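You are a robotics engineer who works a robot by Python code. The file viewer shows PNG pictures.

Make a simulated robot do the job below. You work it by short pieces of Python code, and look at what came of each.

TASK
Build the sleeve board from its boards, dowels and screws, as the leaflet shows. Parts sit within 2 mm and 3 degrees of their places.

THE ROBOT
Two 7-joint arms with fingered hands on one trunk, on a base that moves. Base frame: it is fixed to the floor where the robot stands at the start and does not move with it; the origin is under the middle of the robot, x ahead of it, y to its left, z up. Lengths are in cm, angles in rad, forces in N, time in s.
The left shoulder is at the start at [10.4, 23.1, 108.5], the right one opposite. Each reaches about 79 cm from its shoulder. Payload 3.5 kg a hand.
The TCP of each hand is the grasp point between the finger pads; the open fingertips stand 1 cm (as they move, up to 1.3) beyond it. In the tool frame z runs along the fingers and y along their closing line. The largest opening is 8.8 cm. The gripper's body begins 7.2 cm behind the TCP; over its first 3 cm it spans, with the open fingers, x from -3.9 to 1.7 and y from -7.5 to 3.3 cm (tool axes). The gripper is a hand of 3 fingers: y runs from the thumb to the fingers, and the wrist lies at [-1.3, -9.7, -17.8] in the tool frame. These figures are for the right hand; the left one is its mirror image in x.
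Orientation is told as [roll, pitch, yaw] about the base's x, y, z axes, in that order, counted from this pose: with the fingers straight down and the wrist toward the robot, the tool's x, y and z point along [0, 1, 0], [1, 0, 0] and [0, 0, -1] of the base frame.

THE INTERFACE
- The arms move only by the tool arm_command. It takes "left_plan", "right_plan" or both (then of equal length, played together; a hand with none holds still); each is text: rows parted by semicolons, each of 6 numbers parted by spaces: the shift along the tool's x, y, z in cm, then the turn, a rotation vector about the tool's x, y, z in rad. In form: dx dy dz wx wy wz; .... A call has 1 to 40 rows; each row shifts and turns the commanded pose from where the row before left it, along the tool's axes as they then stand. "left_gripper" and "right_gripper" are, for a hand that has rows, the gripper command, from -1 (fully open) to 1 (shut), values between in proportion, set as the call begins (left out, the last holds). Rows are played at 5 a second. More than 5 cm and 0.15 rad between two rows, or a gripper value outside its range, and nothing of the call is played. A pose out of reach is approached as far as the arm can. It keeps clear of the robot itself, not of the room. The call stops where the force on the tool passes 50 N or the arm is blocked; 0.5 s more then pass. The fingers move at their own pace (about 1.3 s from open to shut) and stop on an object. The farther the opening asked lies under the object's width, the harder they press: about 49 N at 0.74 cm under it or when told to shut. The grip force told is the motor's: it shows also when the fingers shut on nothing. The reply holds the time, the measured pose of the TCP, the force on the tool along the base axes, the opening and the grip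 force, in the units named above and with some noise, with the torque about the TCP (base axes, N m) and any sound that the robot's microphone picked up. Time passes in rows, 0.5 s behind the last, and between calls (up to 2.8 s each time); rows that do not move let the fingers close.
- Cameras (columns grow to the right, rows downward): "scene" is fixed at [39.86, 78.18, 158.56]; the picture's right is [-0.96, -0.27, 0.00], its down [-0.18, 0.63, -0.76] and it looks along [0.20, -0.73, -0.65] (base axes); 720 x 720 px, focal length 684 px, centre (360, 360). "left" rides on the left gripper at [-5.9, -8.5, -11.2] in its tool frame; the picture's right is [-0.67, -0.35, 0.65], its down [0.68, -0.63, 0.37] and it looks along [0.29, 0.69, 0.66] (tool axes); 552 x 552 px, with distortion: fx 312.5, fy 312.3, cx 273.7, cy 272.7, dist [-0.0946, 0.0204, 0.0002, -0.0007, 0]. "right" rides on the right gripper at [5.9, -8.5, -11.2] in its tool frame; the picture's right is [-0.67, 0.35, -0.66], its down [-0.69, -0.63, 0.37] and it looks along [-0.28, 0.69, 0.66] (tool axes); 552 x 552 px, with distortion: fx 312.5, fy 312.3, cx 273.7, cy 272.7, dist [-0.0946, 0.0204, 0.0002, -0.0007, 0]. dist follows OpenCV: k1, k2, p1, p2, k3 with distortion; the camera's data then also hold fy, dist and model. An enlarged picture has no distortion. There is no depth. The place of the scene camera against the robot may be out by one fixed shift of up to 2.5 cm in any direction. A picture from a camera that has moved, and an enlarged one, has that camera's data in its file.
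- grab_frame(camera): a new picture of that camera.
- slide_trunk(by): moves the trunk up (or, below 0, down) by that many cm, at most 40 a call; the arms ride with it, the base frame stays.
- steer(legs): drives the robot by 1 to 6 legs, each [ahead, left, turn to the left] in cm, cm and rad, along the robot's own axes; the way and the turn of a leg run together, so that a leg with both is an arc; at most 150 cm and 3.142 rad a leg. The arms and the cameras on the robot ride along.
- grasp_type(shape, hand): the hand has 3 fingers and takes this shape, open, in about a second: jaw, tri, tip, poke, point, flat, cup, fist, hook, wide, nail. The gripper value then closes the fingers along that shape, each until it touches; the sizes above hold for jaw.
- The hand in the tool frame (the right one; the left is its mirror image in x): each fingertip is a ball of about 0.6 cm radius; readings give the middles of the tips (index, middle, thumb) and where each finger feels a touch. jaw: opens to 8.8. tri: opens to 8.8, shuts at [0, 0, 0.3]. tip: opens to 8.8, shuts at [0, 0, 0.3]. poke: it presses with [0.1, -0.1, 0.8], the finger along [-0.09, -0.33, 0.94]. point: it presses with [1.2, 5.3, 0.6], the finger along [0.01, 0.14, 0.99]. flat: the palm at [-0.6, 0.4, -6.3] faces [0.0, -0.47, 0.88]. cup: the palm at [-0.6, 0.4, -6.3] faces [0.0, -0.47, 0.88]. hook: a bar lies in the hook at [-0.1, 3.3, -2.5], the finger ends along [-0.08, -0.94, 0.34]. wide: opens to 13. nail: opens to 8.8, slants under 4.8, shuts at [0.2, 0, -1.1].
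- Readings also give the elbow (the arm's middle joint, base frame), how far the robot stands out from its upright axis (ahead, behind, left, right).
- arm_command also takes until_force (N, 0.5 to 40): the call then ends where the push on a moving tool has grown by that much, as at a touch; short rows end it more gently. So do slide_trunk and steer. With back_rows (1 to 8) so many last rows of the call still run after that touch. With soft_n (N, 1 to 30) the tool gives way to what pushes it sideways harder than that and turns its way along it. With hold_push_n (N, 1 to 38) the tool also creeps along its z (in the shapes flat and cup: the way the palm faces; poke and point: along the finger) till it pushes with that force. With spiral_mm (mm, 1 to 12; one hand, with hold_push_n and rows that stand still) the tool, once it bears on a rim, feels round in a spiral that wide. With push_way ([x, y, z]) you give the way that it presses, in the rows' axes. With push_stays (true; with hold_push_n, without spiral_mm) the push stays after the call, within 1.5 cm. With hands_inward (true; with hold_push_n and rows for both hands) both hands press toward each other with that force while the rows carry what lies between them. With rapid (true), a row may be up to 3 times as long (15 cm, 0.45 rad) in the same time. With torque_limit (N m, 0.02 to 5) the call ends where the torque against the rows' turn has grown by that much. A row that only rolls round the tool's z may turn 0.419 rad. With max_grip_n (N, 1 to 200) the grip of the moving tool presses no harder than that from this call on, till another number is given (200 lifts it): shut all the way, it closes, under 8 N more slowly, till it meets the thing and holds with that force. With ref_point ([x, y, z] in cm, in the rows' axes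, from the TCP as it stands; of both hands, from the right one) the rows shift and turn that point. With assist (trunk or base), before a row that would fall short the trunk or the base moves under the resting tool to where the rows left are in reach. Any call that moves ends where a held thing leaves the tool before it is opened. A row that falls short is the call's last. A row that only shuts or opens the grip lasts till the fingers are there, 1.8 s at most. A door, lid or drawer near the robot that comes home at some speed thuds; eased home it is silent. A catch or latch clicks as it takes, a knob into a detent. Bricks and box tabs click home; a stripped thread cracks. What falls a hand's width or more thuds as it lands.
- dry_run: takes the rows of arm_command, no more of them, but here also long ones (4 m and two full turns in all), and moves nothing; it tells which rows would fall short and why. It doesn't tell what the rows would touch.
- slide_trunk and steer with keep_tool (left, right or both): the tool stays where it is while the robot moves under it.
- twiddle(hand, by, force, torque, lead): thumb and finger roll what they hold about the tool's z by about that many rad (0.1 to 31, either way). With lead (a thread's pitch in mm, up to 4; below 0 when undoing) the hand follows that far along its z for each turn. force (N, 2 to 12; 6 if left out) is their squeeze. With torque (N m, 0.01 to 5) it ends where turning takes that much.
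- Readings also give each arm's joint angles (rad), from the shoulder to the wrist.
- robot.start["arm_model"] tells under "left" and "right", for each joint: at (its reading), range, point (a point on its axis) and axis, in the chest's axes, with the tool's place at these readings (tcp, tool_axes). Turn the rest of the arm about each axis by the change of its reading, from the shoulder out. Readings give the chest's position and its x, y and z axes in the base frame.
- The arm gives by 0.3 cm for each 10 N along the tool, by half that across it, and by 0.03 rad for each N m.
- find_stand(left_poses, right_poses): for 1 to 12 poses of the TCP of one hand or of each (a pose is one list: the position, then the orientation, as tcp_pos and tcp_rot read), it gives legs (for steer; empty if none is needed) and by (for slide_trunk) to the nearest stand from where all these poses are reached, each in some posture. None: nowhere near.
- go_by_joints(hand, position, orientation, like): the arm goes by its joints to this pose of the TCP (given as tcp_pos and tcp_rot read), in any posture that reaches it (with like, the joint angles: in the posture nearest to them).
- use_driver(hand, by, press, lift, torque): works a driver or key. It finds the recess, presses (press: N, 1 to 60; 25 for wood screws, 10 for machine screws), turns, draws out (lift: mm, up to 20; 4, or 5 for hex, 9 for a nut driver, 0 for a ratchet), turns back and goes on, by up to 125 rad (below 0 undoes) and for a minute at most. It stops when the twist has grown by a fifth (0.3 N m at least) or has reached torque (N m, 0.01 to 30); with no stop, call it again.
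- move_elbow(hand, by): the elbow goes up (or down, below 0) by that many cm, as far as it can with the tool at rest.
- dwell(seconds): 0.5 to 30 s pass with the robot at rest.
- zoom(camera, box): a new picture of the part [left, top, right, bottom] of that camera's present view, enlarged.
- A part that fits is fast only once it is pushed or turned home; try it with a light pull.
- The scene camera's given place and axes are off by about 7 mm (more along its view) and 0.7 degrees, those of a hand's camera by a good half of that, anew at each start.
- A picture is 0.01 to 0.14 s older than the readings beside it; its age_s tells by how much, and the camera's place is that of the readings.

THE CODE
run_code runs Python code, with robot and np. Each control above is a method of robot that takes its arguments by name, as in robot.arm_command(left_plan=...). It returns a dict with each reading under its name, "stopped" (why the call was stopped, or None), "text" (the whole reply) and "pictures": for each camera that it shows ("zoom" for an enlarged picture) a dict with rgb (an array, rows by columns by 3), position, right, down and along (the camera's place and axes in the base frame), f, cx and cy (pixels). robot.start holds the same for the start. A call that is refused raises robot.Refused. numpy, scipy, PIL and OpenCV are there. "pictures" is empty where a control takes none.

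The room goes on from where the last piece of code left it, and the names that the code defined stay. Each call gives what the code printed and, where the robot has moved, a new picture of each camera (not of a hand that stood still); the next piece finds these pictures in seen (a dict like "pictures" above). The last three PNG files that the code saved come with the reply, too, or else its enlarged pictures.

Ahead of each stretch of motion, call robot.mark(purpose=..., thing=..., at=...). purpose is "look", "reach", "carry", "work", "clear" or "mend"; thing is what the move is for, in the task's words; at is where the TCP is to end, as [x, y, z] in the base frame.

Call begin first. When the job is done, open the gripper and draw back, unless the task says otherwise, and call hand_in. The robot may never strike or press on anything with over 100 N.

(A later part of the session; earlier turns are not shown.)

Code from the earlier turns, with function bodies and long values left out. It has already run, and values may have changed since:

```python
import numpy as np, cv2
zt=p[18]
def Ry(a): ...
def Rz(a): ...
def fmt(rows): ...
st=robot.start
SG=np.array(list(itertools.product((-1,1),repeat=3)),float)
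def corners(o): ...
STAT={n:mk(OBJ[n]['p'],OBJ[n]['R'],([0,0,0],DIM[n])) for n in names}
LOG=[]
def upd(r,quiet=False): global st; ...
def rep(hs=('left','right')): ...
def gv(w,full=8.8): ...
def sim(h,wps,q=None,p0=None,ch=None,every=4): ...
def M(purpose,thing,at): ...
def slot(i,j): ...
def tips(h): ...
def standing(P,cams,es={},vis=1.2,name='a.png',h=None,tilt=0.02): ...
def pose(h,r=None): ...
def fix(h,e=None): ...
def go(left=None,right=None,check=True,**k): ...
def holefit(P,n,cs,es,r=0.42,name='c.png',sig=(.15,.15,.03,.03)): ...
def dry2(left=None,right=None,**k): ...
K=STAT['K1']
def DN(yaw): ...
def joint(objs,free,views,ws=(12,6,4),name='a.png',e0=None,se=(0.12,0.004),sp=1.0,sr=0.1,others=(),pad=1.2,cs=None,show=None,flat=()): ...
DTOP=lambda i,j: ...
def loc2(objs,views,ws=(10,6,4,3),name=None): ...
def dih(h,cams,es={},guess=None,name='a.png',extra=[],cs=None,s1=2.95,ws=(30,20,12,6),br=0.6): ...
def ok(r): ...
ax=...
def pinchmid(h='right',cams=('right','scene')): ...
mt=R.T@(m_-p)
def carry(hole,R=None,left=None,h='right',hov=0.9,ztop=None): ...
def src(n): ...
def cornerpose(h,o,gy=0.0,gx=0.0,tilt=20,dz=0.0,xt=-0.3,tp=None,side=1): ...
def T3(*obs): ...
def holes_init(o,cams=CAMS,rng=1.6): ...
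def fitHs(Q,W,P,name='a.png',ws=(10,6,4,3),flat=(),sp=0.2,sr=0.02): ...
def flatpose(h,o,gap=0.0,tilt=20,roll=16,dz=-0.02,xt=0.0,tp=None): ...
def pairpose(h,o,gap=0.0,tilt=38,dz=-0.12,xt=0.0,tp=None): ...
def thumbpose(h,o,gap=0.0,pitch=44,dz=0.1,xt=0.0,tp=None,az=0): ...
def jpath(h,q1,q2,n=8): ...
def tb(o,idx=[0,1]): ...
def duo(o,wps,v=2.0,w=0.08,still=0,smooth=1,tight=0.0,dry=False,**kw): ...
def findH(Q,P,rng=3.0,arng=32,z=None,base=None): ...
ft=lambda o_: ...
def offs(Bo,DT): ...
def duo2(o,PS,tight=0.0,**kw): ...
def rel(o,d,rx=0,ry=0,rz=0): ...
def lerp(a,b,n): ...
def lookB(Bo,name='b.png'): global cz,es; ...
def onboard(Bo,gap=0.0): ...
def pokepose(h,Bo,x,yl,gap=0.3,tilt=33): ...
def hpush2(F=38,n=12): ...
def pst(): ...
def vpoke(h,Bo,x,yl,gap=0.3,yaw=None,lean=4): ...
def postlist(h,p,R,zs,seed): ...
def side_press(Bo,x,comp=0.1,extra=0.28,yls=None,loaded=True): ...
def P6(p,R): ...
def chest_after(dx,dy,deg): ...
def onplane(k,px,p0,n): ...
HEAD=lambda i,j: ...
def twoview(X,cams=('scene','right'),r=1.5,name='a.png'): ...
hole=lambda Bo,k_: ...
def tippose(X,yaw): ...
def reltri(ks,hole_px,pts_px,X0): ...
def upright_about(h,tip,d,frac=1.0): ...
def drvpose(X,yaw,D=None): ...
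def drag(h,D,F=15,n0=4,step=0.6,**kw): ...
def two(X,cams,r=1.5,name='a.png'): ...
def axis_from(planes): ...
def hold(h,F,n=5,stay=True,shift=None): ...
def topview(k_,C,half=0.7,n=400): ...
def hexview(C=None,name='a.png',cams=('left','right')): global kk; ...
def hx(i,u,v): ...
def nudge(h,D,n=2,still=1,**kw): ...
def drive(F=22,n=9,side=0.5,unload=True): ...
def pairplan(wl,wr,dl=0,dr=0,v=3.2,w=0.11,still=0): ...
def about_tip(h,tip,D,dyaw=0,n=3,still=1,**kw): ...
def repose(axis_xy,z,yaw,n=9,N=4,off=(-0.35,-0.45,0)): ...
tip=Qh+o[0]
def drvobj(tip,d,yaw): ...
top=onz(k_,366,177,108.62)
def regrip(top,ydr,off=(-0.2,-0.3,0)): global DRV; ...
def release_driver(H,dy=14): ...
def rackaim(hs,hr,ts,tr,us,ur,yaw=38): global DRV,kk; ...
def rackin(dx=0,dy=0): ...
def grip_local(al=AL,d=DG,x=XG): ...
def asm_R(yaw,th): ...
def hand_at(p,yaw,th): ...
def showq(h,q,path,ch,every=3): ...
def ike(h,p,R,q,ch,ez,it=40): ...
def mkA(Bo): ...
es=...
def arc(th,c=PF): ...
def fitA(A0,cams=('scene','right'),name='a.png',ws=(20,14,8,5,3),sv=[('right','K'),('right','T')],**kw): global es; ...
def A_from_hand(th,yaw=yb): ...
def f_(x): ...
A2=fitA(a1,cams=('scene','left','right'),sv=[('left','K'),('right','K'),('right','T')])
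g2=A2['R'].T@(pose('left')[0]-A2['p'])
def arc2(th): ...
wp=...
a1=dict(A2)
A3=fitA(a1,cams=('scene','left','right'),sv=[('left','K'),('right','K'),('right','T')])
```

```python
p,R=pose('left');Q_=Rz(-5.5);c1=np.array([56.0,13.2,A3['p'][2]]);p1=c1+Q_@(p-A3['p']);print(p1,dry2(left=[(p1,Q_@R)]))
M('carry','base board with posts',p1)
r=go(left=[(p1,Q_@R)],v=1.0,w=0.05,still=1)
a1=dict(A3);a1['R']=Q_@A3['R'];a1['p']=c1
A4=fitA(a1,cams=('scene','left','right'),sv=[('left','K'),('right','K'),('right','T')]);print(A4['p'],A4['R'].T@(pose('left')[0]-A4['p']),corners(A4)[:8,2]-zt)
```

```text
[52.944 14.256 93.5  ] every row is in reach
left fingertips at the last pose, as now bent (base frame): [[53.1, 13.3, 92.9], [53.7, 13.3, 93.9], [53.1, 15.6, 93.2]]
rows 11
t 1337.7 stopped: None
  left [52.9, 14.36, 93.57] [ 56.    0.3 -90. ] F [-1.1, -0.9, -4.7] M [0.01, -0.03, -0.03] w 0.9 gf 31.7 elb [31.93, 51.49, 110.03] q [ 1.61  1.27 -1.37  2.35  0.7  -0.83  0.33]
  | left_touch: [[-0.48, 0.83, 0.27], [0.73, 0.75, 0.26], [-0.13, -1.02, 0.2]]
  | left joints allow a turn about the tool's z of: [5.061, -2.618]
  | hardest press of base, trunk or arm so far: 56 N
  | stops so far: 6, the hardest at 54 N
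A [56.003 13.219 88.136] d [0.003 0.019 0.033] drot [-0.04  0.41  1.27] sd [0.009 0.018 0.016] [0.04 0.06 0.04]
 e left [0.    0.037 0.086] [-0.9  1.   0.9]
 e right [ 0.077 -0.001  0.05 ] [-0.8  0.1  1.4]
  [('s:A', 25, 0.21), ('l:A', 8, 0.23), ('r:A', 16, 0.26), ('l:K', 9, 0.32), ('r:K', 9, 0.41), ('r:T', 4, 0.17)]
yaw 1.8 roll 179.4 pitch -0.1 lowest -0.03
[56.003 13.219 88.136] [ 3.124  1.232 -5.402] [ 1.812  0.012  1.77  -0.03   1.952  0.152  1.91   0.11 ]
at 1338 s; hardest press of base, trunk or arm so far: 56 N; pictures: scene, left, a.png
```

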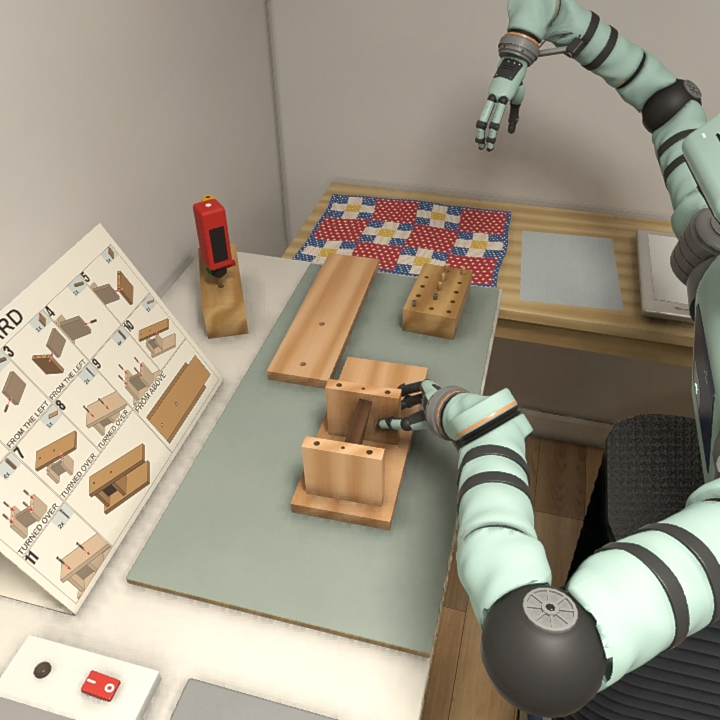

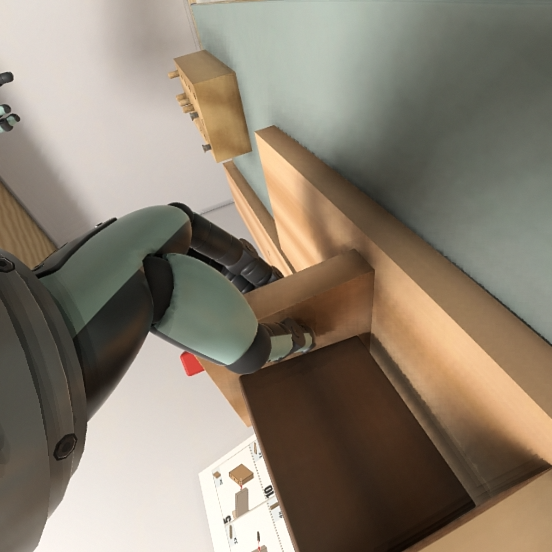

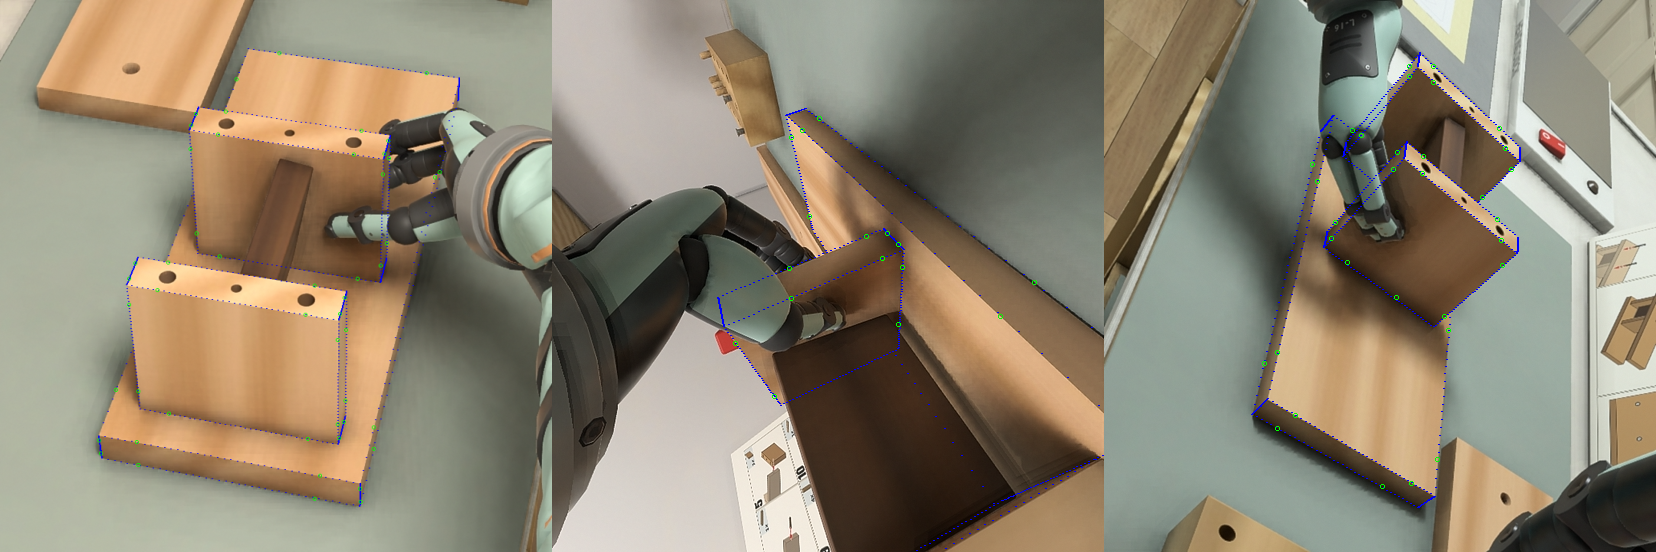

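```python
import re
def gl(r,k):
    m=re.search(k+r': (.*)',r['text']);return m.group(1) if m else None
idx=[i for i,r in enumerate(LOG) if gl(r,'left_shape')=='flat']
print(idx[0],idx[-1])
for i in idx[-42:]:
    r=LOG[i];f=lambda k:np.array(eval(gl(r,k)))
    print(i,gl(r,'clock'),'L',f('left_tcp_pos').round(1),np.degrees(f('left_tcp_rot')).round(0),f('left_contact_force').round(0),'R',f('right_tcp_pos').round(1),np.degrees(f('right_tcp_rot')).round(0),gl(r,'right_grip_width'),gl(r,'right_shape'))
print(gl(LOG[idx[-1]],'left_joint angles'),gl(LOG[idx[-10]],'right_joint angles'),gl(LOG[idx[-10]],'right_elbow'))
```

```text
174 244
175 607.3 L [46.5 14.6 94.1] [  -9.  -31. -101.] [ 0. -0. -0.] R [ 48.9 -16.6  97.7] [-0. -0. 40.] 1.73 tip
176 610.5 L [46.2 15.1 91.8] [  -8.  -30. -101.] [ 2.  0. 29.] R [ 48.6 -16.6  97.8] [-0. -0. 40.] 1.73 tip
177 612.6 L [58.1 23.7 95.8] [ -10.  -32. -100.] [1. 0. 0.] R [ 48.9 -16.6  97.9] [-0. -0. 40.] 1.73 tip
178 614.9 L [58.  23.6 95.7] [ -10.  -32. -100.] [ 0.  1. -0.] R [ 48.7 -16.9  93.1] [ 0.  0. 40.] 1.73 tip
179 616.4 L [58.  23.6 95.7] [ -10.  -32. -100.] [ 0.  1. -0.] R [ 48.7 -16.9  93.1] [ 0.  0. 40.] 0.24 tip
180 620.7 L [60.1 29.4 96.4] [ -10.  -31. -100.] [-0. -0. -0.] R [55.3 17.4 99.8] [ 0.  0. 40.] 0.24 tip
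181 621.6 L [60.  29.4 96.4] [ -10.  -31. -100.] [-0. -1.  0.] R [55.2 17.4 99.3] [ 0. -3. 40.] 0.24 tip
182 623.4 L [59.9 29.5 96.2] [ -10.  -31. -100.] [0. 1. 0.] R [55.  17.5 98.7] [ 0. -3. 40.] 0.21 tip
183 625.4 L [60.  29.5 96.2] [ -10.  -31. -100.] [-0. -1.  0.] R [55.  17.4 98.6] [ 0. -3. 40.] 2.24 tip
184 629.2 L [52.1 15.4 94.5] [-16. -33. -97.] [ 1. -0. -1.] R [ 54.7 -17.   96.5] [ 0. -0. 40.] 1.76 tip
185 632.4 L [52.4 15.  91.6] [-16. -32. -98.] [ 7. -2. 28.] R [ 54.7 -17.1  96.5] [ 0. -1. 40.] 1.76 tip
186 635.0 L [52.6 15.2 91.2] [-15. -30. -98.] [ 0. -2.  8.] R [ 54.7 -17.   96.7] [ 0. -1. 40.] 1.76 tip
187 637.2 L [45.8 15.  92.6] [-12. -32. -99.] [0. 0. 0.] R [ 54.8 -16.9  96.5] [ 0. -0. 40.] 1.76 tip
188 640.1 L [46.4 15.  91.1] [ -12.  -30. -100.] [ 2. -3.  8.] R [ 54.7 -17.   96.4] [ 0. -0. 40.] 1.76 tip
189 643.0 L [57.  24.8 96.1] [-10. -32. -95.] [1. 0. 1.] R [ 54.7 -16.8  96.5] [ 0. -0. 40.] 1.76 tip
218 703.4 L [59.4 26.8 96.6] [  -0.  -28. -105.] [-0.  1.  0.] R [ 50.5  -7.1 100.3] [ -0. -25.  70.] 1.71 tip
219 705.7 L [59.4 26.8 96.6] [  -0.  -28. -105.] [-0. -0.  0.] R [ 54.7 -20.1  94.6] [ 0.  0. 40.] 1.72 tip
220 707.0 L [59.4 26.8 96.6] [  -0.  -28. -105.] [-0.  0. -0.] R [ 54.6 -20.2  93. ] [ 0. -0. 40.] 1.72 tip
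221 708.7 L [59.4 26.8 96.6] [  -0.  -28. -105.] [ 0. -0. -0.] R [ 54.6 -20.2  93.1] [ 0. -0. 40.] 0.0 tip
222 714.2 L [59.6 27.  96.6] [  -0.  -28. -105.] [ 0. -0.  0.] R [49.7  8.3 99.8] [ 0.  0. 40.] 0.28 tip
223 715.1 L [59.6 27.  96.6] [  -0.  -28. -105.] [0. 0. 0.] R [49.6  8.2 99.3] [-1. -1. 40.] 0.28 tip
224 717.7 L [59.6 27.  96.6] [  -0.  -28. -105.] [1. 0. 1.] R [49.7  8.4 98.5] [-1. -1. 40.] 0.3 tip
225 719.1 L [59.6 27.  96.6] [  -0.  -28. -105.] [ 1.  0. -0.] R [49.7  8.4 98.5] [-1. -1. 40.] 2.34 tip
226 723.4 L [54.2  4.  94.6] [ -0. -28. -60.] [0. 0. 0.] R [ 50.  -11.  101.4] [  0. -25.  71.] 2.37 tip
227 727.1 L [54.3  4.4 91. ] [ -1. -27. -60.] [ 8. -1. 22.] R [ 50.1 -11.1 101.4] [  0. -26.  71.] 2.37 tip
228 730.0 L [54.4  4.6 94.2] [  0. -28. -60.] [1. 0. 0.] R [ 50.1 -11.  101.4] [ -0. -25.  70.] 2.37 tip
229 731.5 L [49.5  4.2 92.8] [ -9. -29. -57.] [-1.  0.  0.] R [ 50.1 -11.  101.4] [ -0. -25.  70.] 2.37 tip
230 734.4 L [49.5  4.4 91.4] [ -7. -28. -58.] [ 2. -1. 36.] R [ 49.9 -11.  101.5] [ -0. -25.  70.] 2.37 tip
231 735.7 L [49.5  4.5 92.6] [ -9. -29. -58.] [ 1. -0. -0.] R [ 50.  -11.  101.6] [  0. -25.  71.] 2.37 tip
232 736.9 L [56.1  4.6 93.1] [ -9. -29. -58.] [-1. -0.  0.] R [ 50.  -11.  101.6] [  0. -25.  71.] 2.37 tip
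233 740.0 L [56.3  4.7 91. ] [ -8. -27. -58.] [ 8. -4. 37.] R [ 50.  -11.2 101.4] [ -0. -25.  71.] 2.37 tip
234 741.6 L [56.4  4.7 90.9] [ -8. -27. -58.] [ 6. -5. 43.] R [ 49.9 -11.2 101.5] [ -0. -25.  71.] 2.37 tip
235 743.3 L [56.2  4.8 94.2] [ -9. -29. -58.] [-1. -0. -0.] R [ 50.  -10.9 101.6] [ -0. -25.  71.] 2.37 tip
236 744.5 L [55.6  5.  92. ] [-11. -24. -59.] [-1. -1.  0.] R [ 50.1 -11.  101.6] [  0. -25.  70.] 2.37 tip
237 746.9 L [55.5  5.  91.1] [ -9. -23. -59.] [ 5. -1. 39.] R [ 49.8 -11.1 101.5] [ -0. -25.  70.] 2.37 tip
238 748.1 L [55.6  5.1 90.6] [-10. -22. -59.] [ 8. -2. 38.] R [ 49.8 -11.1 101.5] [ -0. -25.  70.] 2.37 tip
239 749.4 L [55.4  5.2 93.8] [-11. -24. -59.] [0. 1. 0.] R [ 50.  -10.9 101.5] [  0. -25.  70.] 2.37 tip
240 750.9 L [49.   4.9 92.1] [-10. -26. -57.] [ 1.  0. -0.] R [ 50.  -10.9 101.4] [ -0. -25.  71.] 2.37 tip
241 753.5 L [49.   5.  90.7] [ -9. -24. -58.] [ 5. -1. 37.] R [ 49.9 -11.1 101.4] [ -0. -25.  70.] 2.37 tip
242 755.2 L [49.4  5.  90.8] [ -9. -23. -58.] [ 2.  0. 10.] R [ 50.2 -11.  101.4] [  0. -25.  70.] 2.37 tip
243 756.8 L [49.2  5.1 95.2] [ -9. -24. -58.] [ 0.  0. -0.] R [ 49.8 -11.  101.5] [  0. -25.  71.] 2.37 tip
244 760.8 L [ 54.   19.1 104.9] [-10. -24. -43.] [-0.  1.  0.] R [70.6  8.2 95. ] [27.  0. -1.] 7.11 tip
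[2.848, 1.34, -2.573, 2.142, 0.375, 0.098, 1.861] [0.873, 1.47, -0.288, 2.051, 2.457, -1.021, -0.291] [23.93, -44.59, 105.53]
at 1338 s; hardest press of base, trunk or arm so far: 56 N; pictures: none, as the robot has not moved
```

```python
def HA(a,name,i): return a['p']+a['R']@np.array([-3.3*i,{'Q':12.1,'P':1.3}[name],-9.9])
A=dict(A4);A['R']=asm_R(1.8,180);A['p']=np.r_[A4['p'][:2]+[-0.02,0],zt+0.9]
for n_ in 'PQ':
    for i in (1,-1): print(n_,i,HA(A,n_,i))
for yw in (60,70,80):
    print('yaw',yw);R=DN(yw)
    wp=[(DTOP(0,0)+[0,0,4],R),(DTOP(0,0),R),(DTOP(0,0)+[0,0,6],R),(HA(A,'P',1)+[0,0,5.4],R),(HA(A,'P',1)+[0,0,2.3],R),(HA(A,'Q',1)+[0,0,5],R),(HA(A,'Q',-1)+[0,0,2.3],R),(DTOP(-1,-2)+[0,0,8],R),(DTOP(-1,-2),R)]
    print(dry2(right=wp)[:300]);sim('right',wp,every=6)
```

```text
P 1 [59.241 14.622 97.975]
P -1 [52.644 14.414 97.975]
Q 1 [58.901 25.416 97.975]
Q -1 [52.305 25.209 97.975]
yaw 60
every row is in reach
right fingertips at the last pose, as now bent (base frame): [[50.0, -21.9, 93.0], [51.3, -22.7, 93.0], [46.2, -29.6, 93.1]]
0 [ 46.1 -30.2 112. ] q [ 1.82  1.8  -1.09  1.6  -1.36  1.86  1.8 ] elb [ 18. -45. 117.] wr [ 43. -40. 130.] err 0.000
6 [ 51.6 -20.   93.9] q [ 1.55  1.61 -1.23  1.9  -1.37  1.07  2.36] elb [ 24. -44. 113.] wr [ 48. -29. 112.] err 0.000
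12 [ 55.5  -2.3 101.3] q [ 1.87  1.12 -1.24  1.73 -1.64  1.22  2.79] elb [ 35. -34. 115.] wr [ 52. -11. 119.] err 0.000
18 [ 59.2  17.5 101. ] q [ 2.03  0.49 -1.31  1.16 -1.73  1.21  2.89] elb [ 40. -16. 115.] wr [ 55.   8. 119.] err 0.000
24 [ 51.7  17.  100.4] q [ 1.7   0.42 -0.8   1.55 -2.43  1.71  2.97] elb [ 41. -17. 106.] wr [ 48.   8. 118.] err 0.000
30 [ 49.8  -6.4 100.8] q [ 1.33  1.04 -0.49  1.98 -2.12  1.78  2.7 ] elb [ 34. -37. 104.] wr [ 46. -15. 119.] err 0.000
36 [ 48.3 -25.8  97.1] q [ 0.72  1.44 -0.05  1.87 -1.77  1.67  2.17] elb [ 21. -46. 104.] wr [ 45. -35. 115.] err 0.000
37 [ 48.3 -25.8  93.2] q [ 0.62  1.39 -0.05  1.9  -1.8   1.59  2.17] elb [ 20. -46. 102.] wr [ 45. -35. 111.] err 0.000
yaw 70
every row is in reach
right fingertips at the last pose, as now bent (base frame): [[49.3, -21.7, 93.0], [50.7, -22.2, 93.0], [46.8, -29.8, 93.1]]
0 [ 46.1 -30.2 112. ] q [ 1.83  1.79 -1.09  1.58 -1.36  1.88  1.76] elb [ 18. -45. 117.] wr [ 44. -40. 130.] err 0.000
6 [ 51.6 -20.   93.9] q [ 1.54  1.57 -1.22  1.83 -1.29  1.18  2.09] elb [ 25. -44. 113.] wr [ 49. -29. 112.] err 0.000
12 [ 55.5  -2.3 101.3] q [ 1.86  1.1  -1.23  1.65 -1.52  1.27  2.52] elb [ 35. -34. 115.] wr [ 53. -12. 119.] err 0.000
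18 [ 59.2  17.5 101. ] q [ 2.02  0.47 -1.3   1.08 -1.6   1.24  2.61] elb [ 41. -15. 115.] wr [ 57.   8. 119.] err 0.000
24 [ 51.7  17.  100.4] q [ 2.04  0.62 -1.33  1.51 -1.68  1.14  2.97] elb [ 40. -20. 116.] wr [ 50.   7. 118.] err 0.000
30 [ 49.8  -6.4 100.8] q [ 1.83  1.33 -1.23  1.93 -1.47  1.2   2.59] elb [ 31. -39. 115.] wr [ 48. -16. 119.] err 0.000
36 [ 48.3 -25.8  97.1] q [ 1.59  1.77 -1.25  1.84 -1.18  1.29  1.89] elb [ 19. -45. 115.] wr [ 46. -35. 115.] err 0.000
37 [ 48.3 -25.8  93.2] q [ 1.52  1.75 -1.29  1.87 -1.15  1.17  1.88] elb [ 20. -46. 114.] wr [ 46. -35. 111.] err 0.000
yaw 80
every row is in reach
right fingertips at the last pose, as now bent (base frame): [[48.6, -21.5, 93.0], [50.0, -21.8, 93.0], [47.6, -30.0, 93.1]]
0 [ 46.1 -30.2 112. ] q [ 1.83  1.78 -1.1   1.57 -1.36  1.9   1.72] elb [ 19. -45. 117.] wr [ 44. -40. 130.] err 0.000
6 [ 51.6 -20.   93.9] q [ 1.54  1.52 -1.21  1.75 -1.26  1.31  1.84] elb [ 26. -43. 112.] wr [ 51. -30. 112.] err 0.000
12 [ 55.5  -2.3 101.3] q [ 1.85  1.07 -1.22  1.57 -1.44  1.35  2.26] elb [ 36. -33. 114.] wr [ 55. -12. 119.] err 0.000
18 [ 59.2  17.5 101. ] q [ 2.02  0.43 -1.28  0.96 -1.5   1.32  2.31] elb [ 41. -14. 114.] wr [ 59.   8. 119.] err 0.000
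24 [ 51.7  17.  100.4] q [ 2.01  0.6  -1.3   1.44 -1.56  1.18  2.68] elb [ 40. -19. 115.] wr [ 51.   7. 118.] err 0.000
30 [ 49.8  -6.4 100.8] q [ 1.8   1.3  -1.2   1.86 -1.38  1.28  2.33] elb [ 32. -38. 115.] wr [ 49. -16. 119.] err 0.000
36 [ 48.3 -25.8  97.1] q [ 1.57  1.71 -1.23  1.77 -1.18  1.44  1.66] elb [ 21. -45. 114.] wr [ 48. -36. 115.] err 0.000
37 [ 48.3 -25.8  93.2] q [ 1.5   1.7  -1.27  1.79 -1.15  1.32  1.65] elb [ 21. -45. 114.] wr [ 48. -36. 111.] err 0.000
at 1338 s; hardest press of base, trunk or arm so far: 56 N; pictures: scene
```

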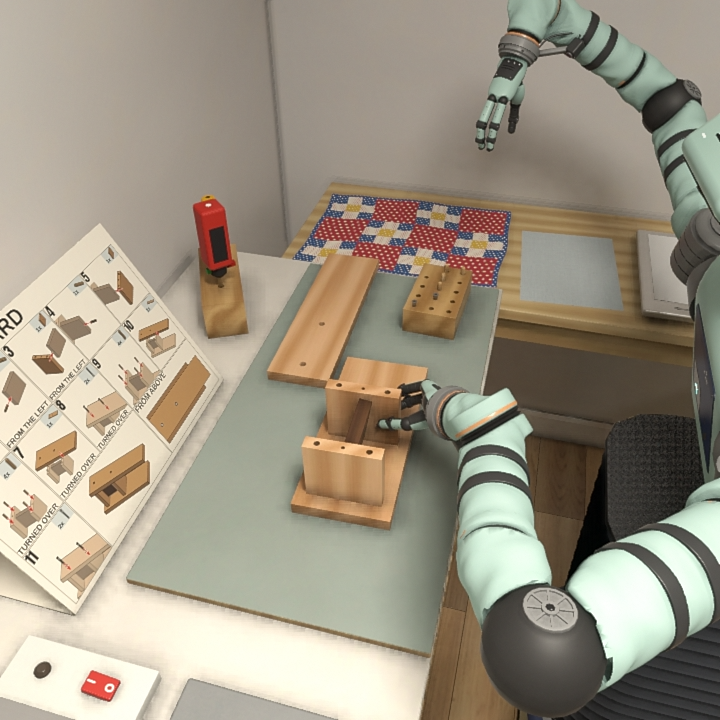

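```python
for i,r in enumerate(LOG[:300]):
    for h in ('left','right'):
        if gl(r,h+'_shape') in('poke','fist','point'):
            f=lambda k:np.array(eval(gl(r,k)))
            if np.linalg.norm(f(h+'_contact_force'))>6 or r['stopped']:
                print(i,gl(r,'clock'),h[0],gl(r,h+'_shape'),f(h+'_tcp_pos').round(2),np.degrees(f(h+'_tcp_rot')).round(0),f(h+'_contact_force').round(0),gl(r,h+'_fingertips')[:22],str(r['stopped'])[:40])
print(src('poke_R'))
```

```text
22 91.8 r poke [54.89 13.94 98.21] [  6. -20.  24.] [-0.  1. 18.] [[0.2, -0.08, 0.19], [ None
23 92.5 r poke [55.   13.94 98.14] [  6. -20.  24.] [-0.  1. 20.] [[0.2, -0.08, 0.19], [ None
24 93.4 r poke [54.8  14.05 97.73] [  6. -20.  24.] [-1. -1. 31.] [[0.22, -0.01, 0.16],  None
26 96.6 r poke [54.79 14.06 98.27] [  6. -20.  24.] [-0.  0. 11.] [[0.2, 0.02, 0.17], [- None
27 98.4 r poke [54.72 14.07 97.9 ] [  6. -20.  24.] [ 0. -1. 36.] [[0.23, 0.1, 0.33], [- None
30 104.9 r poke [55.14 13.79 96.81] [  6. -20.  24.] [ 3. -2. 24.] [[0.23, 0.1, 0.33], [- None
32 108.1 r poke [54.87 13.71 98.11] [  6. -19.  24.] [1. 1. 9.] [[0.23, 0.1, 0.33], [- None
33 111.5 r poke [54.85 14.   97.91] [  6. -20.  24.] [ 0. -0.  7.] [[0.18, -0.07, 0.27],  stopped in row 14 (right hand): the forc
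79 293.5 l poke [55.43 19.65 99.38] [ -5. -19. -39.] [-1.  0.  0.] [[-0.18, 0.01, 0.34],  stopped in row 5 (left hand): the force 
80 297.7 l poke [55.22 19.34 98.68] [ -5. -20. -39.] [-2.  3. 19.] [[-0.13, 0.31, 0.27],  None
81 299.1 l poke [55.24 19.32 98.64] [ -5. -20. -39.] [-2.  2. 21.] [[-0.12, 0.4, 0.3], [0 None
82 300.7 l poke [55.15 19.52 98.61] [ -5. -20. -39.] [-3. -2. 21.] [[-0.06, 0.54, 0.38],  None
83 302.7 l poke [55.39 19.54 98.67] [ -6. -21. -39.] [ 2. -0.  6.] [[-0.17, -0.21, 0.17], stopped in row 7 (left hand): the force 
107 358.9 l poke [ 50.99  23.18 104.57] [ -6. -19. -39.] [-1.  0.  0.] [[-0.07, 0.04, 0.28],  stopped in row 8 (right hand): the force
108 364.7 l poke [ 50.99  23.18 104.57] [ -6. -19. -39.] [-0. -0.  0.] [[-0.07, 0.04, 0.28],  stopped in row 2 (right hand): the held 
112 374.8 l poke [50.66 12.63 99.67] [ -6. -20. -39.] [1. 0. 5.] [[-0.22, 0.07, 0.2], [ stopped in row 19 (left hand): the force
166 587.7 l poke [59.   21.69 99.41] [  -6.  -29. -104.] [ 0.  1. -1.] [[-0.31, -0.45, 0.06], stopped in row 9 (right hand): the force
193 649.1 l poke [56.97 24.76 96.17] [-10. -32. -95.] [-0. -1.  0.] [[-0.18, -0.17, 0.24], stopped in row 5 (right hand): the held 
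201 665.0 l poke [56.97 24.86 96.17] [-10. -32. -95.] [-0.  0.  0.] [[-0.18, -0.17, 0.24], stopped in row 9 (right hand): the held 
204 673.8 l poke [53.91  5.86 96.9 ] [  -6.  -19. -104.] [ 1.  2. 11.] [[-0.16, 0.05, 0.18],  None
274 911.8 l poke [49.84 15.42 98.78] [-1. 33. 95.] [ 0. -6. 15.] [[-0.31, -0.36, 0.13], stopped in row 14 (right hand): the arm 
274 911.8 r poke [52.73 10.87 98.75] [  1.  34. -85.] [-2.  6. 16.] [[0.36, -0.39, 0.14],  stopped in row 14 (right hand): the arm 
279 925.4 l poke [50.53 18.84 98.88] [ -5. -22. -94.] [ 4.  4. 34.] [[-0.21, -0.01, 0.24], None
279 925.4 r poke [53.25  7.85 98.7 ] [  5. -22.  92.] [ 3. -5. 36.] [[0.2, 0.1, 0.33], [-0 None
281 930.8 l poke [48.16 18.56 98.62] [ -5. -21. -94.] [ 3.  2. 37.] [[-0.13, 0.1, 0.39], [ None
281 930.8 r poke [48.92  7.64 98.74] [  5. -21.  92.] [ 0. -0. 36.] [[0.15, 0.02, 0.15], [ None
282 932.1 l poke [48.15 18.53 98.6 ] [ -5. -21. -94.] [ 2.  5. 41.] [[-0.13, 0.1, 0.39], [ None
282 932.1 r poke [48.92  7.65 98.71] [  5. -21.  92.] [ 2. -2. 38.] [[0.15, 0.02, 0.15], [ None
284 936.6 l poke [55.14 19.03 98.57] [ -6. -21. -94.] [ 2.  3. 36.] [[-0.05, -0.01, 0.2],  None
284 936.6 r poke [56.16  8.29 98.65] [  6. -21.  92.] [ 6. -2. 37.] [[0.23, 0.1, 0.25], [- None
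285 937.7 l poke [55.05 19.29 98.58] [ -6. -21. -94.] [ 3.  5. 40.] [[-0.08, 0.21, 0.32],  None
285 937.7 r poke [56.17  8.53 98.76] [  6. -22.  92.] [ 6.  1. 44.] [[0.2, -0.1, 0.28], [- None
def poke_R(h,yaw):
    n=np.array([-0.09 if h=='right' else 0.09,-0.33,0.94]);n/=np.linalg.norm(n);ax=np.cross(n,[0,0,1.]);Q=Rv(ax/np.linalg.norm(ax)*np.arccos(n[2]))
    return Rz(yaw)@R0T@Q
at 1338 s; hardest press of base, trunk or arm so far: 56 N; pictures: none, as the robot has not moved
```

```python
M('reach','dowel',DTOP(0,0)+[0,0,1.2])
r=upd(robot.grasp_type(shape='tip',hand='right'),True);print(st['right_fingertips'])
RB=DN(60);pre=DTOP(0,0)+[0,0,1.2];pl,Rl=pose('left')
r=ok(go(right=[(pre+[0,0,2.5],RB),(pre,RB,1.5)],left=[(pl-[0,0,0.2],Rl)],rg=gv(1.7,7.9),still=1,max_grip_n=32));print(st['right_fingertips'])
```

```text
[[-0.03, 4.91, 0.19], [-0.78, -0.28, -3.48], [0.02, -5.09, 0.1]]
rows 11
t 1341.5 stopped: None
  left [53.1, 14.4, 93.45] [ 56.    0.4 -89.8] F [2.6, -0.6, 1.6] M [0.04, -0.06, 0.0] w 0.9 gf 31.9 elb [31.54, 51.63, 109.95] q [ 1.6   1.26 -1.37  2.34  0.69 -0.83  0.33]
  right [51.66, -19.86, 94.52] [ 0.1  0.  60.2] F [0.0, 0.1, -0.3] M [0.01, -0.01, 0.02] w 1.77 gf 0.1 elb [23.1, -44.54, 113.32] q [ 1.54  1.62 -1.21  1.91 -1.37  1.09  2.35]
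  | left_touch: [[-0.5, 0.76, 0.33], [0.72, 0.82, 0.32], [-0.24, -1.04, 0.22]]
  | left joints allow a turn about the tool's z of: [5.061, -2.618]
  | right joints allow a turn about the tool's z of: [0.349, -5.76]
  | hardest press of base, trunk or arm so far: 56 N
  | stops so far: 6, the hardest at 54 N
[[-0.04, 1.54, 0.3], [-0.71, -0.29, -3.9], [-0.08, -1.59, 0.26]]
at 1342 s; hardest press of base, trunk or arm so far: 56 N; pictures: scene, right
```

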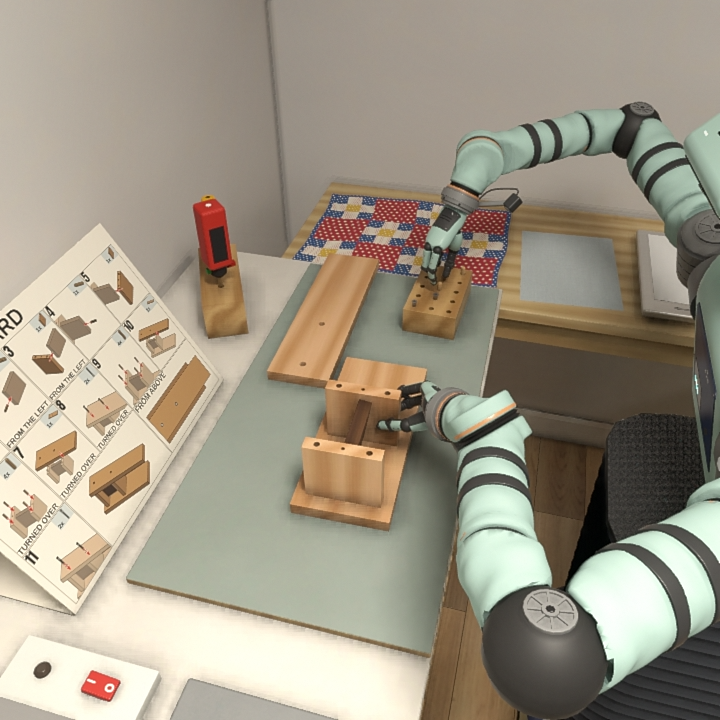

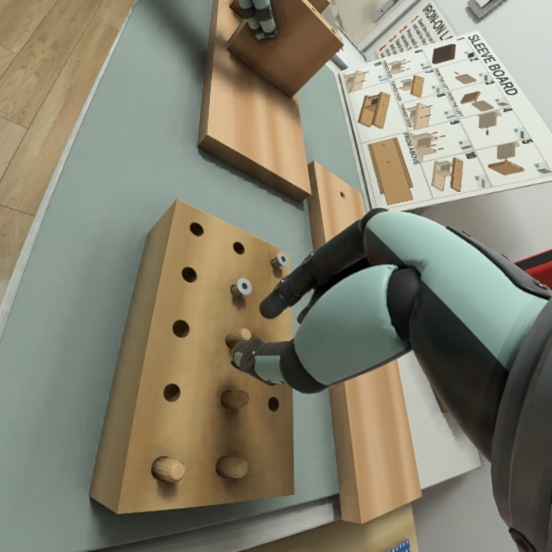

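```python
def meas_pick(ij):
    global es,top,mt
    es=loc2({'K':K,'T':STAT['T'],'A':A},[('right','K'),('right','T')]);p,R=fix('right',es['right'])
    top=standing(DTOP(*ij),['right','scene'],es,vis=1.1,name='c.png',h='right',tilt=0.05)
    m_=pinchmid();mt=R.T@(m_-p);print('mid in tool',mt,'top-nominal',top[:3]-DTOP(*ij))
meas_pick((0,0));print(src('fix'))
```

```text
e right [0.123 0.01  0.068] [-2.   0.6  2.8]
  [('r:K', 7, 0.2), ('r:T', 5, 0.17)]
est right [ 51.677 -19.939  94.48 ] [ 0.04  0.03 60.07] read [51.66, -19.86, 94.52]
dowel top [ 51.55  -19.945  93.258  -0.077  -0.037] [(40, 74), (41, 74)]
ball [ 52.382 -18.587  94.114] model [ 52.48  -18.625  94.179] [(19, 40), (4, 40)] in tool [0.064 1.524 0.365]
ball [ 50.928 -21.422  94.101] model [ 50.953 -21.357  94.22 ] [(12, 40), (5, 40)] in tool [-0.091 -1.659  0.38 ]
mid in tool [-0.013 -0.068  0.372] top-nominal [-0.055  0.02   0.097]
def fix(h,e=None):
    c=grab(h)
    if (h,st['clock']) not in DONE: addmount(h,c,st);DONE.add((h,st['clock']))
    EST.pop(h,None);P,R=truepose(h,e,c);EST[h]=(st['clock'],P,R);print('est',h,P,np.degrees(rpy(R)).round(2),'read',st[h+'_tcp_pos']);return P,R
at 1342 s; hardest press of base, trunk or arm so far: 56 N; pictures: c.png, a.png, b.png
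```

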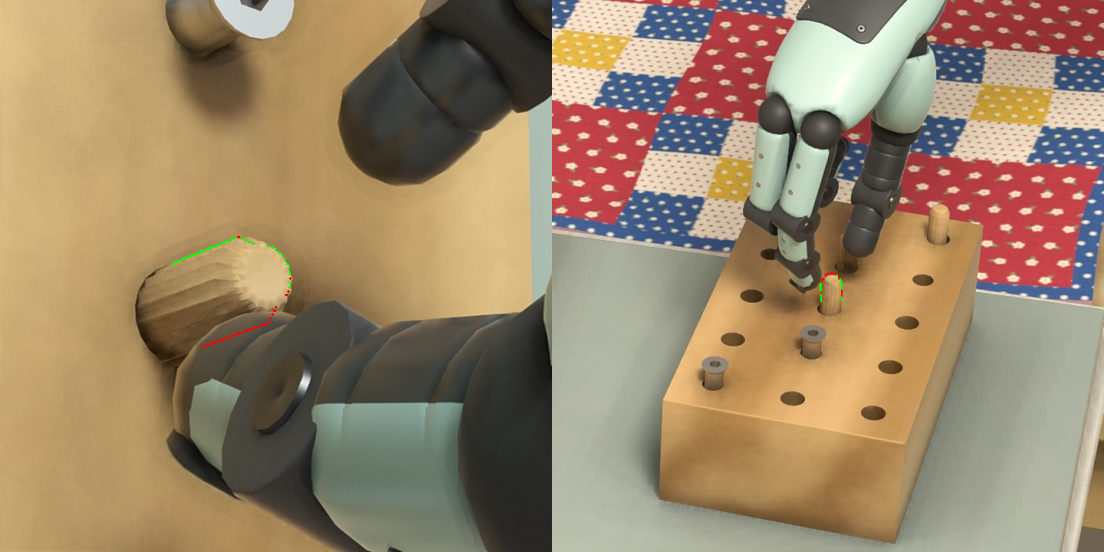

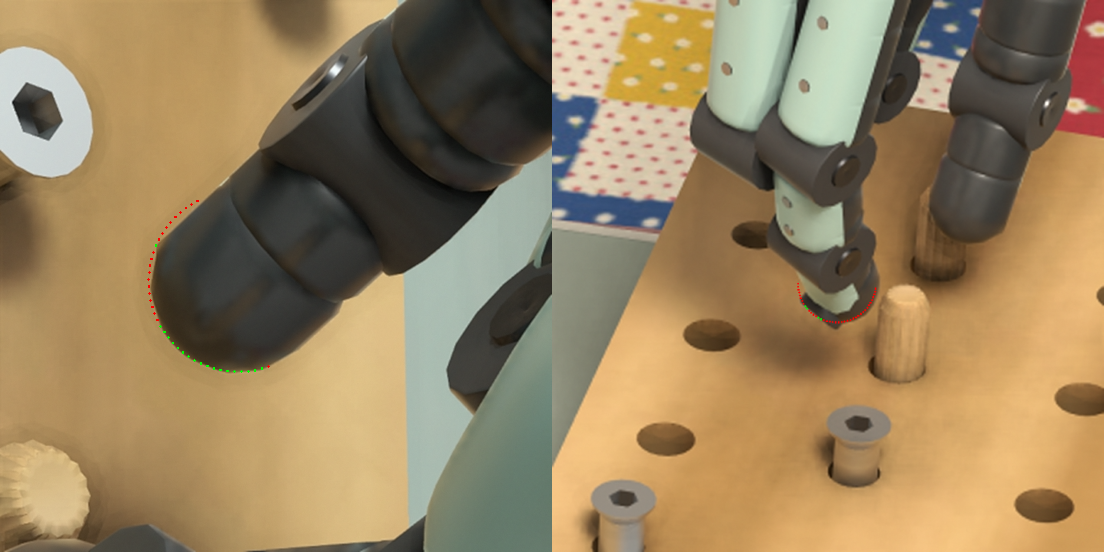

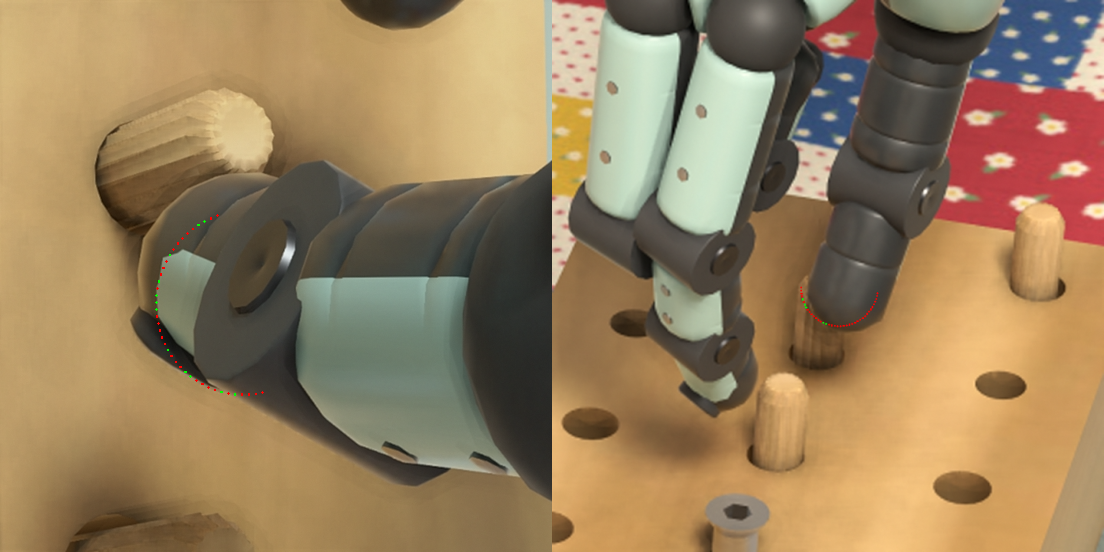

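```python
def do_pick(depth=0.5):
    global es
    p,R=pose('right');dn=np.r_[top[3:5],-1];dn/=np.linalg.norm(dn);m=np.array([0.5*mt[0]+0.03,0.5*mt[1]-0.01,0.33])
    pin=top[:3]+dn*depth;d_=pin-(p+R@m);print('go',d_);M('reach','dowel',p+d_)
    rows=[np.r_[d_[:2]*0.7,d_[2]*0.25],np.r_[d_[:2]*0.3,d_[2]*0.25],[0,0,d_[2]*0.25],[0,0,d_[2]*0.25]]
    r=ok(upd(robot.arm_command(right_plan=fmt([np.r_[R.T@np.array(d),0,0,0] for d in rows]),until_force=3),True));assert not r['stopped']
    es=loc2({'K':K,'T':STAT['T']},[('right','K'),('right','T')]);p,R=fix('right',es['right']);e_=R.T@(pin-(p+R@m));print('left over (tool)',e_)
    r=ok(upd(robot.arm_command(right_plan=fmt([np.r_[e_[0],0,0,0,0,0]*(abs(e_[0])>0.05)]+[np.zeros(6)]*4),right_gripper=1.0,max_grip_n=5),True));rep(('right',));print(st['right_fingertips'])
    t=st['right_touch'];assert t[0] and t[2] and t[0][1]-t[2][1]>0.5
do_pick();print(st['left_gripper_force'],st['left_contact_force'])
```

```text
go [-0.123  0.002 -1.39 ]
 e right [ 0.139 -0.084  0.135] [-2.6  1.7  2.2]
  [('r:K', 7, 0.15), ('r:T', 6, 0.13)]
est right [ 51.549 -19.991  93.21 ] [ 0.08  0.01 60.05] read [51.36, -20.02, 93.23]
left over (tool) [0.022 0.05  0.12 ]
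t 1344.3 stopped: None
  right [51.35, -20.0, 93.27] [-0.1  0.1 60.2] F [0.1, 0.5, 1.2] M [0.03, 0.0, -0.04] w 0.16 gf 5.0 elb [23.02, -44.19, 113.19] q [ 1.52  1.62 -1.22  1.92 -1.37  1.05  2.36]
  | left_touch: [[-0.65, 0.84, 0.27], [0.93, 0.88, 0.31], [-0.2, -1.03, 0.18]]
  | right_touch: [[0.01, 0.42, 0.34], -, [0.04, -0.44, 0.38]]
  | right joints allow a turn about the tool's z of: [0.349, -5.76]
  | hardest press of base, trunk or arm so far: 56 N
  | stops so far: 6, the hardest at 54 N
[[0.01, 0.79, 0.37], [-0.75, -0.36, -4.46], [-0.07, -0.78, 0.29]]
32.3 [2.0, 0.9, 2.4]
at 1344 s; hardest press of base, trunk or arm so far: 56 N; pictures: scene, right, 3631_zoom.png, 3632_zoom.png
```

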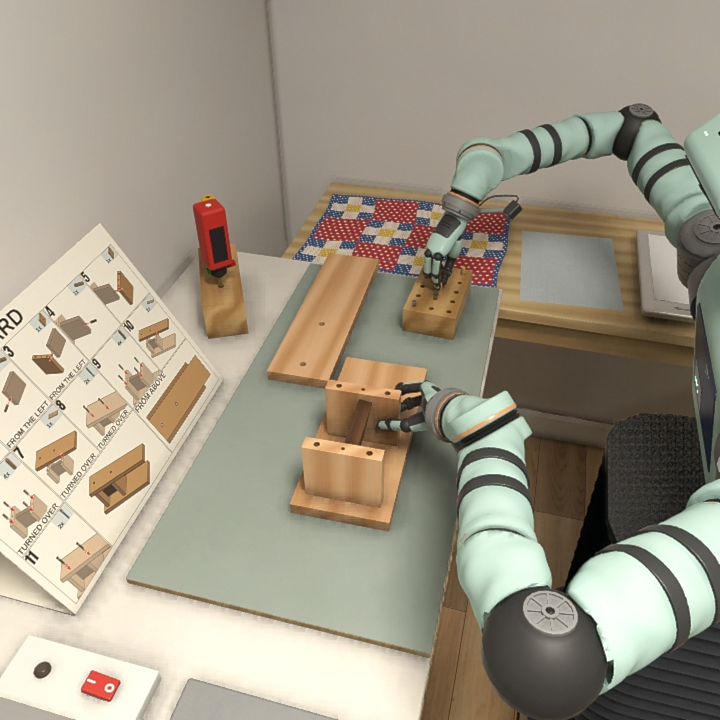

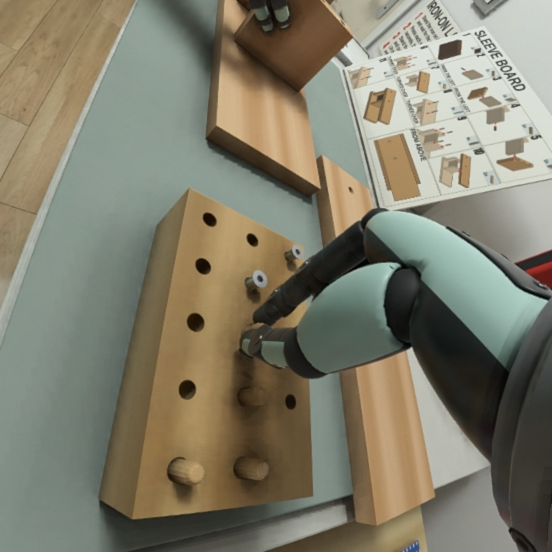

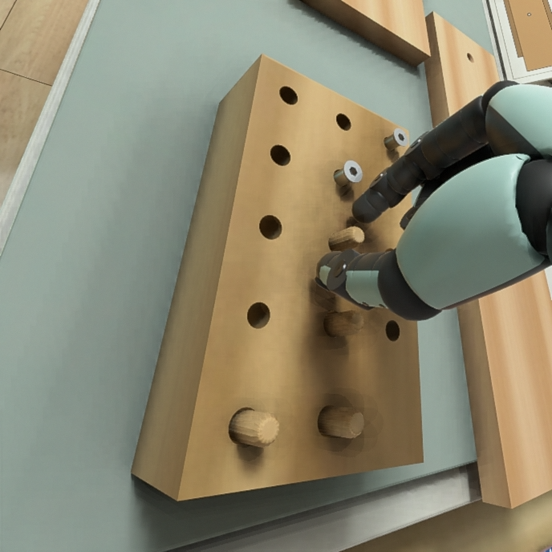

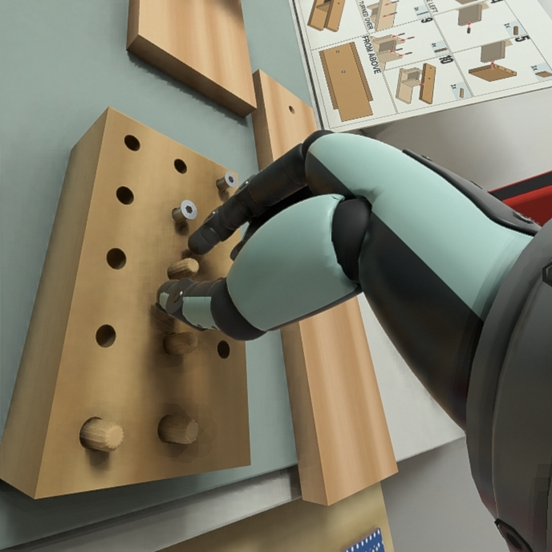

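```python
RHO=DN(80)
def refA(cams=('scene','right'),name=None,ws=(10,6,4,3)):
    global A,es
    O,es=joint({'A':A,'T':STAT['T'],'K':K},['A'],[(c_,'A') for c_ in cams],ws=ws,se=(0.09,0.002),name=name,flat=('A',));A=O['A']
def aim2(n_,i,guess=None,cams=('right','scene')):
    global holeP,tip,ax
    holeP=HA(A,n_,i);fix('right',es['right'])
    tip,ax,cs2=dih('right',cams,es,guess=guess,extra=[holeP+s*0.6 for s in SG],name='b.png')
    hf=holefit(holeP,[0,0,1],cs2,es,sig=(.1,.1,.01,.03),name='c.png');print('off',tip-holeP,tip-hf);holeP=(holeP+hf)/2
carry(HA(A,'Q',1),RHO)
refA(name='a.png');aim2('Q',1)
```

```text
rows 22
t 1347.5 stopped: stopped in row 14 (right hand): the held thing left the tool; the commanded pose is now the measured one
  right [55.26, 1.74, 103.24] [ 0.3  0.2 80.1] F [-0.5, 0.8, 0.4] M [0.0, -0.01, 0.02] w 0.22 gf 5.3 elb [36.85, -30.19, 115.62] q [ 1.9   0.96 -1.2   1.52 -1.48  1.38  2.34]
  | left_touch: [[-0.42, 0.79, 0.23], [0.77, 0.86, 0.32], [-0.08, -1.01, 0.24]]
  | right joints allow a turn about the tool's z of: [0.349, -1.222]
  | heard: thud
  | hardest press of base, trunk or arm so far: 56 N
  | stops so far: 6, the hardest at 54 N
  | stopped in row 14 (right hand): the held thing left the tool; the commanded pose is now the measured one
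Traceback (most recent call last):
  File "code474", line 10, in <module>
    carry(HA(A,'Q',1),RHO)
    ~~~~~^^^^^^^^^^^^^^^^^
  File "code250", line 4, in carry
    M('carry','dowel',pt);r=ok(go(**{h:w},**({'left':left} if left else {}),still=1));assert not r['stopped']
                                                                                             ^^^^^^^^^^^^^^^^
AssertionError
at 1347 s; hardest press of base, trunk or arm so far: 56 N; pictures: scene, right
```

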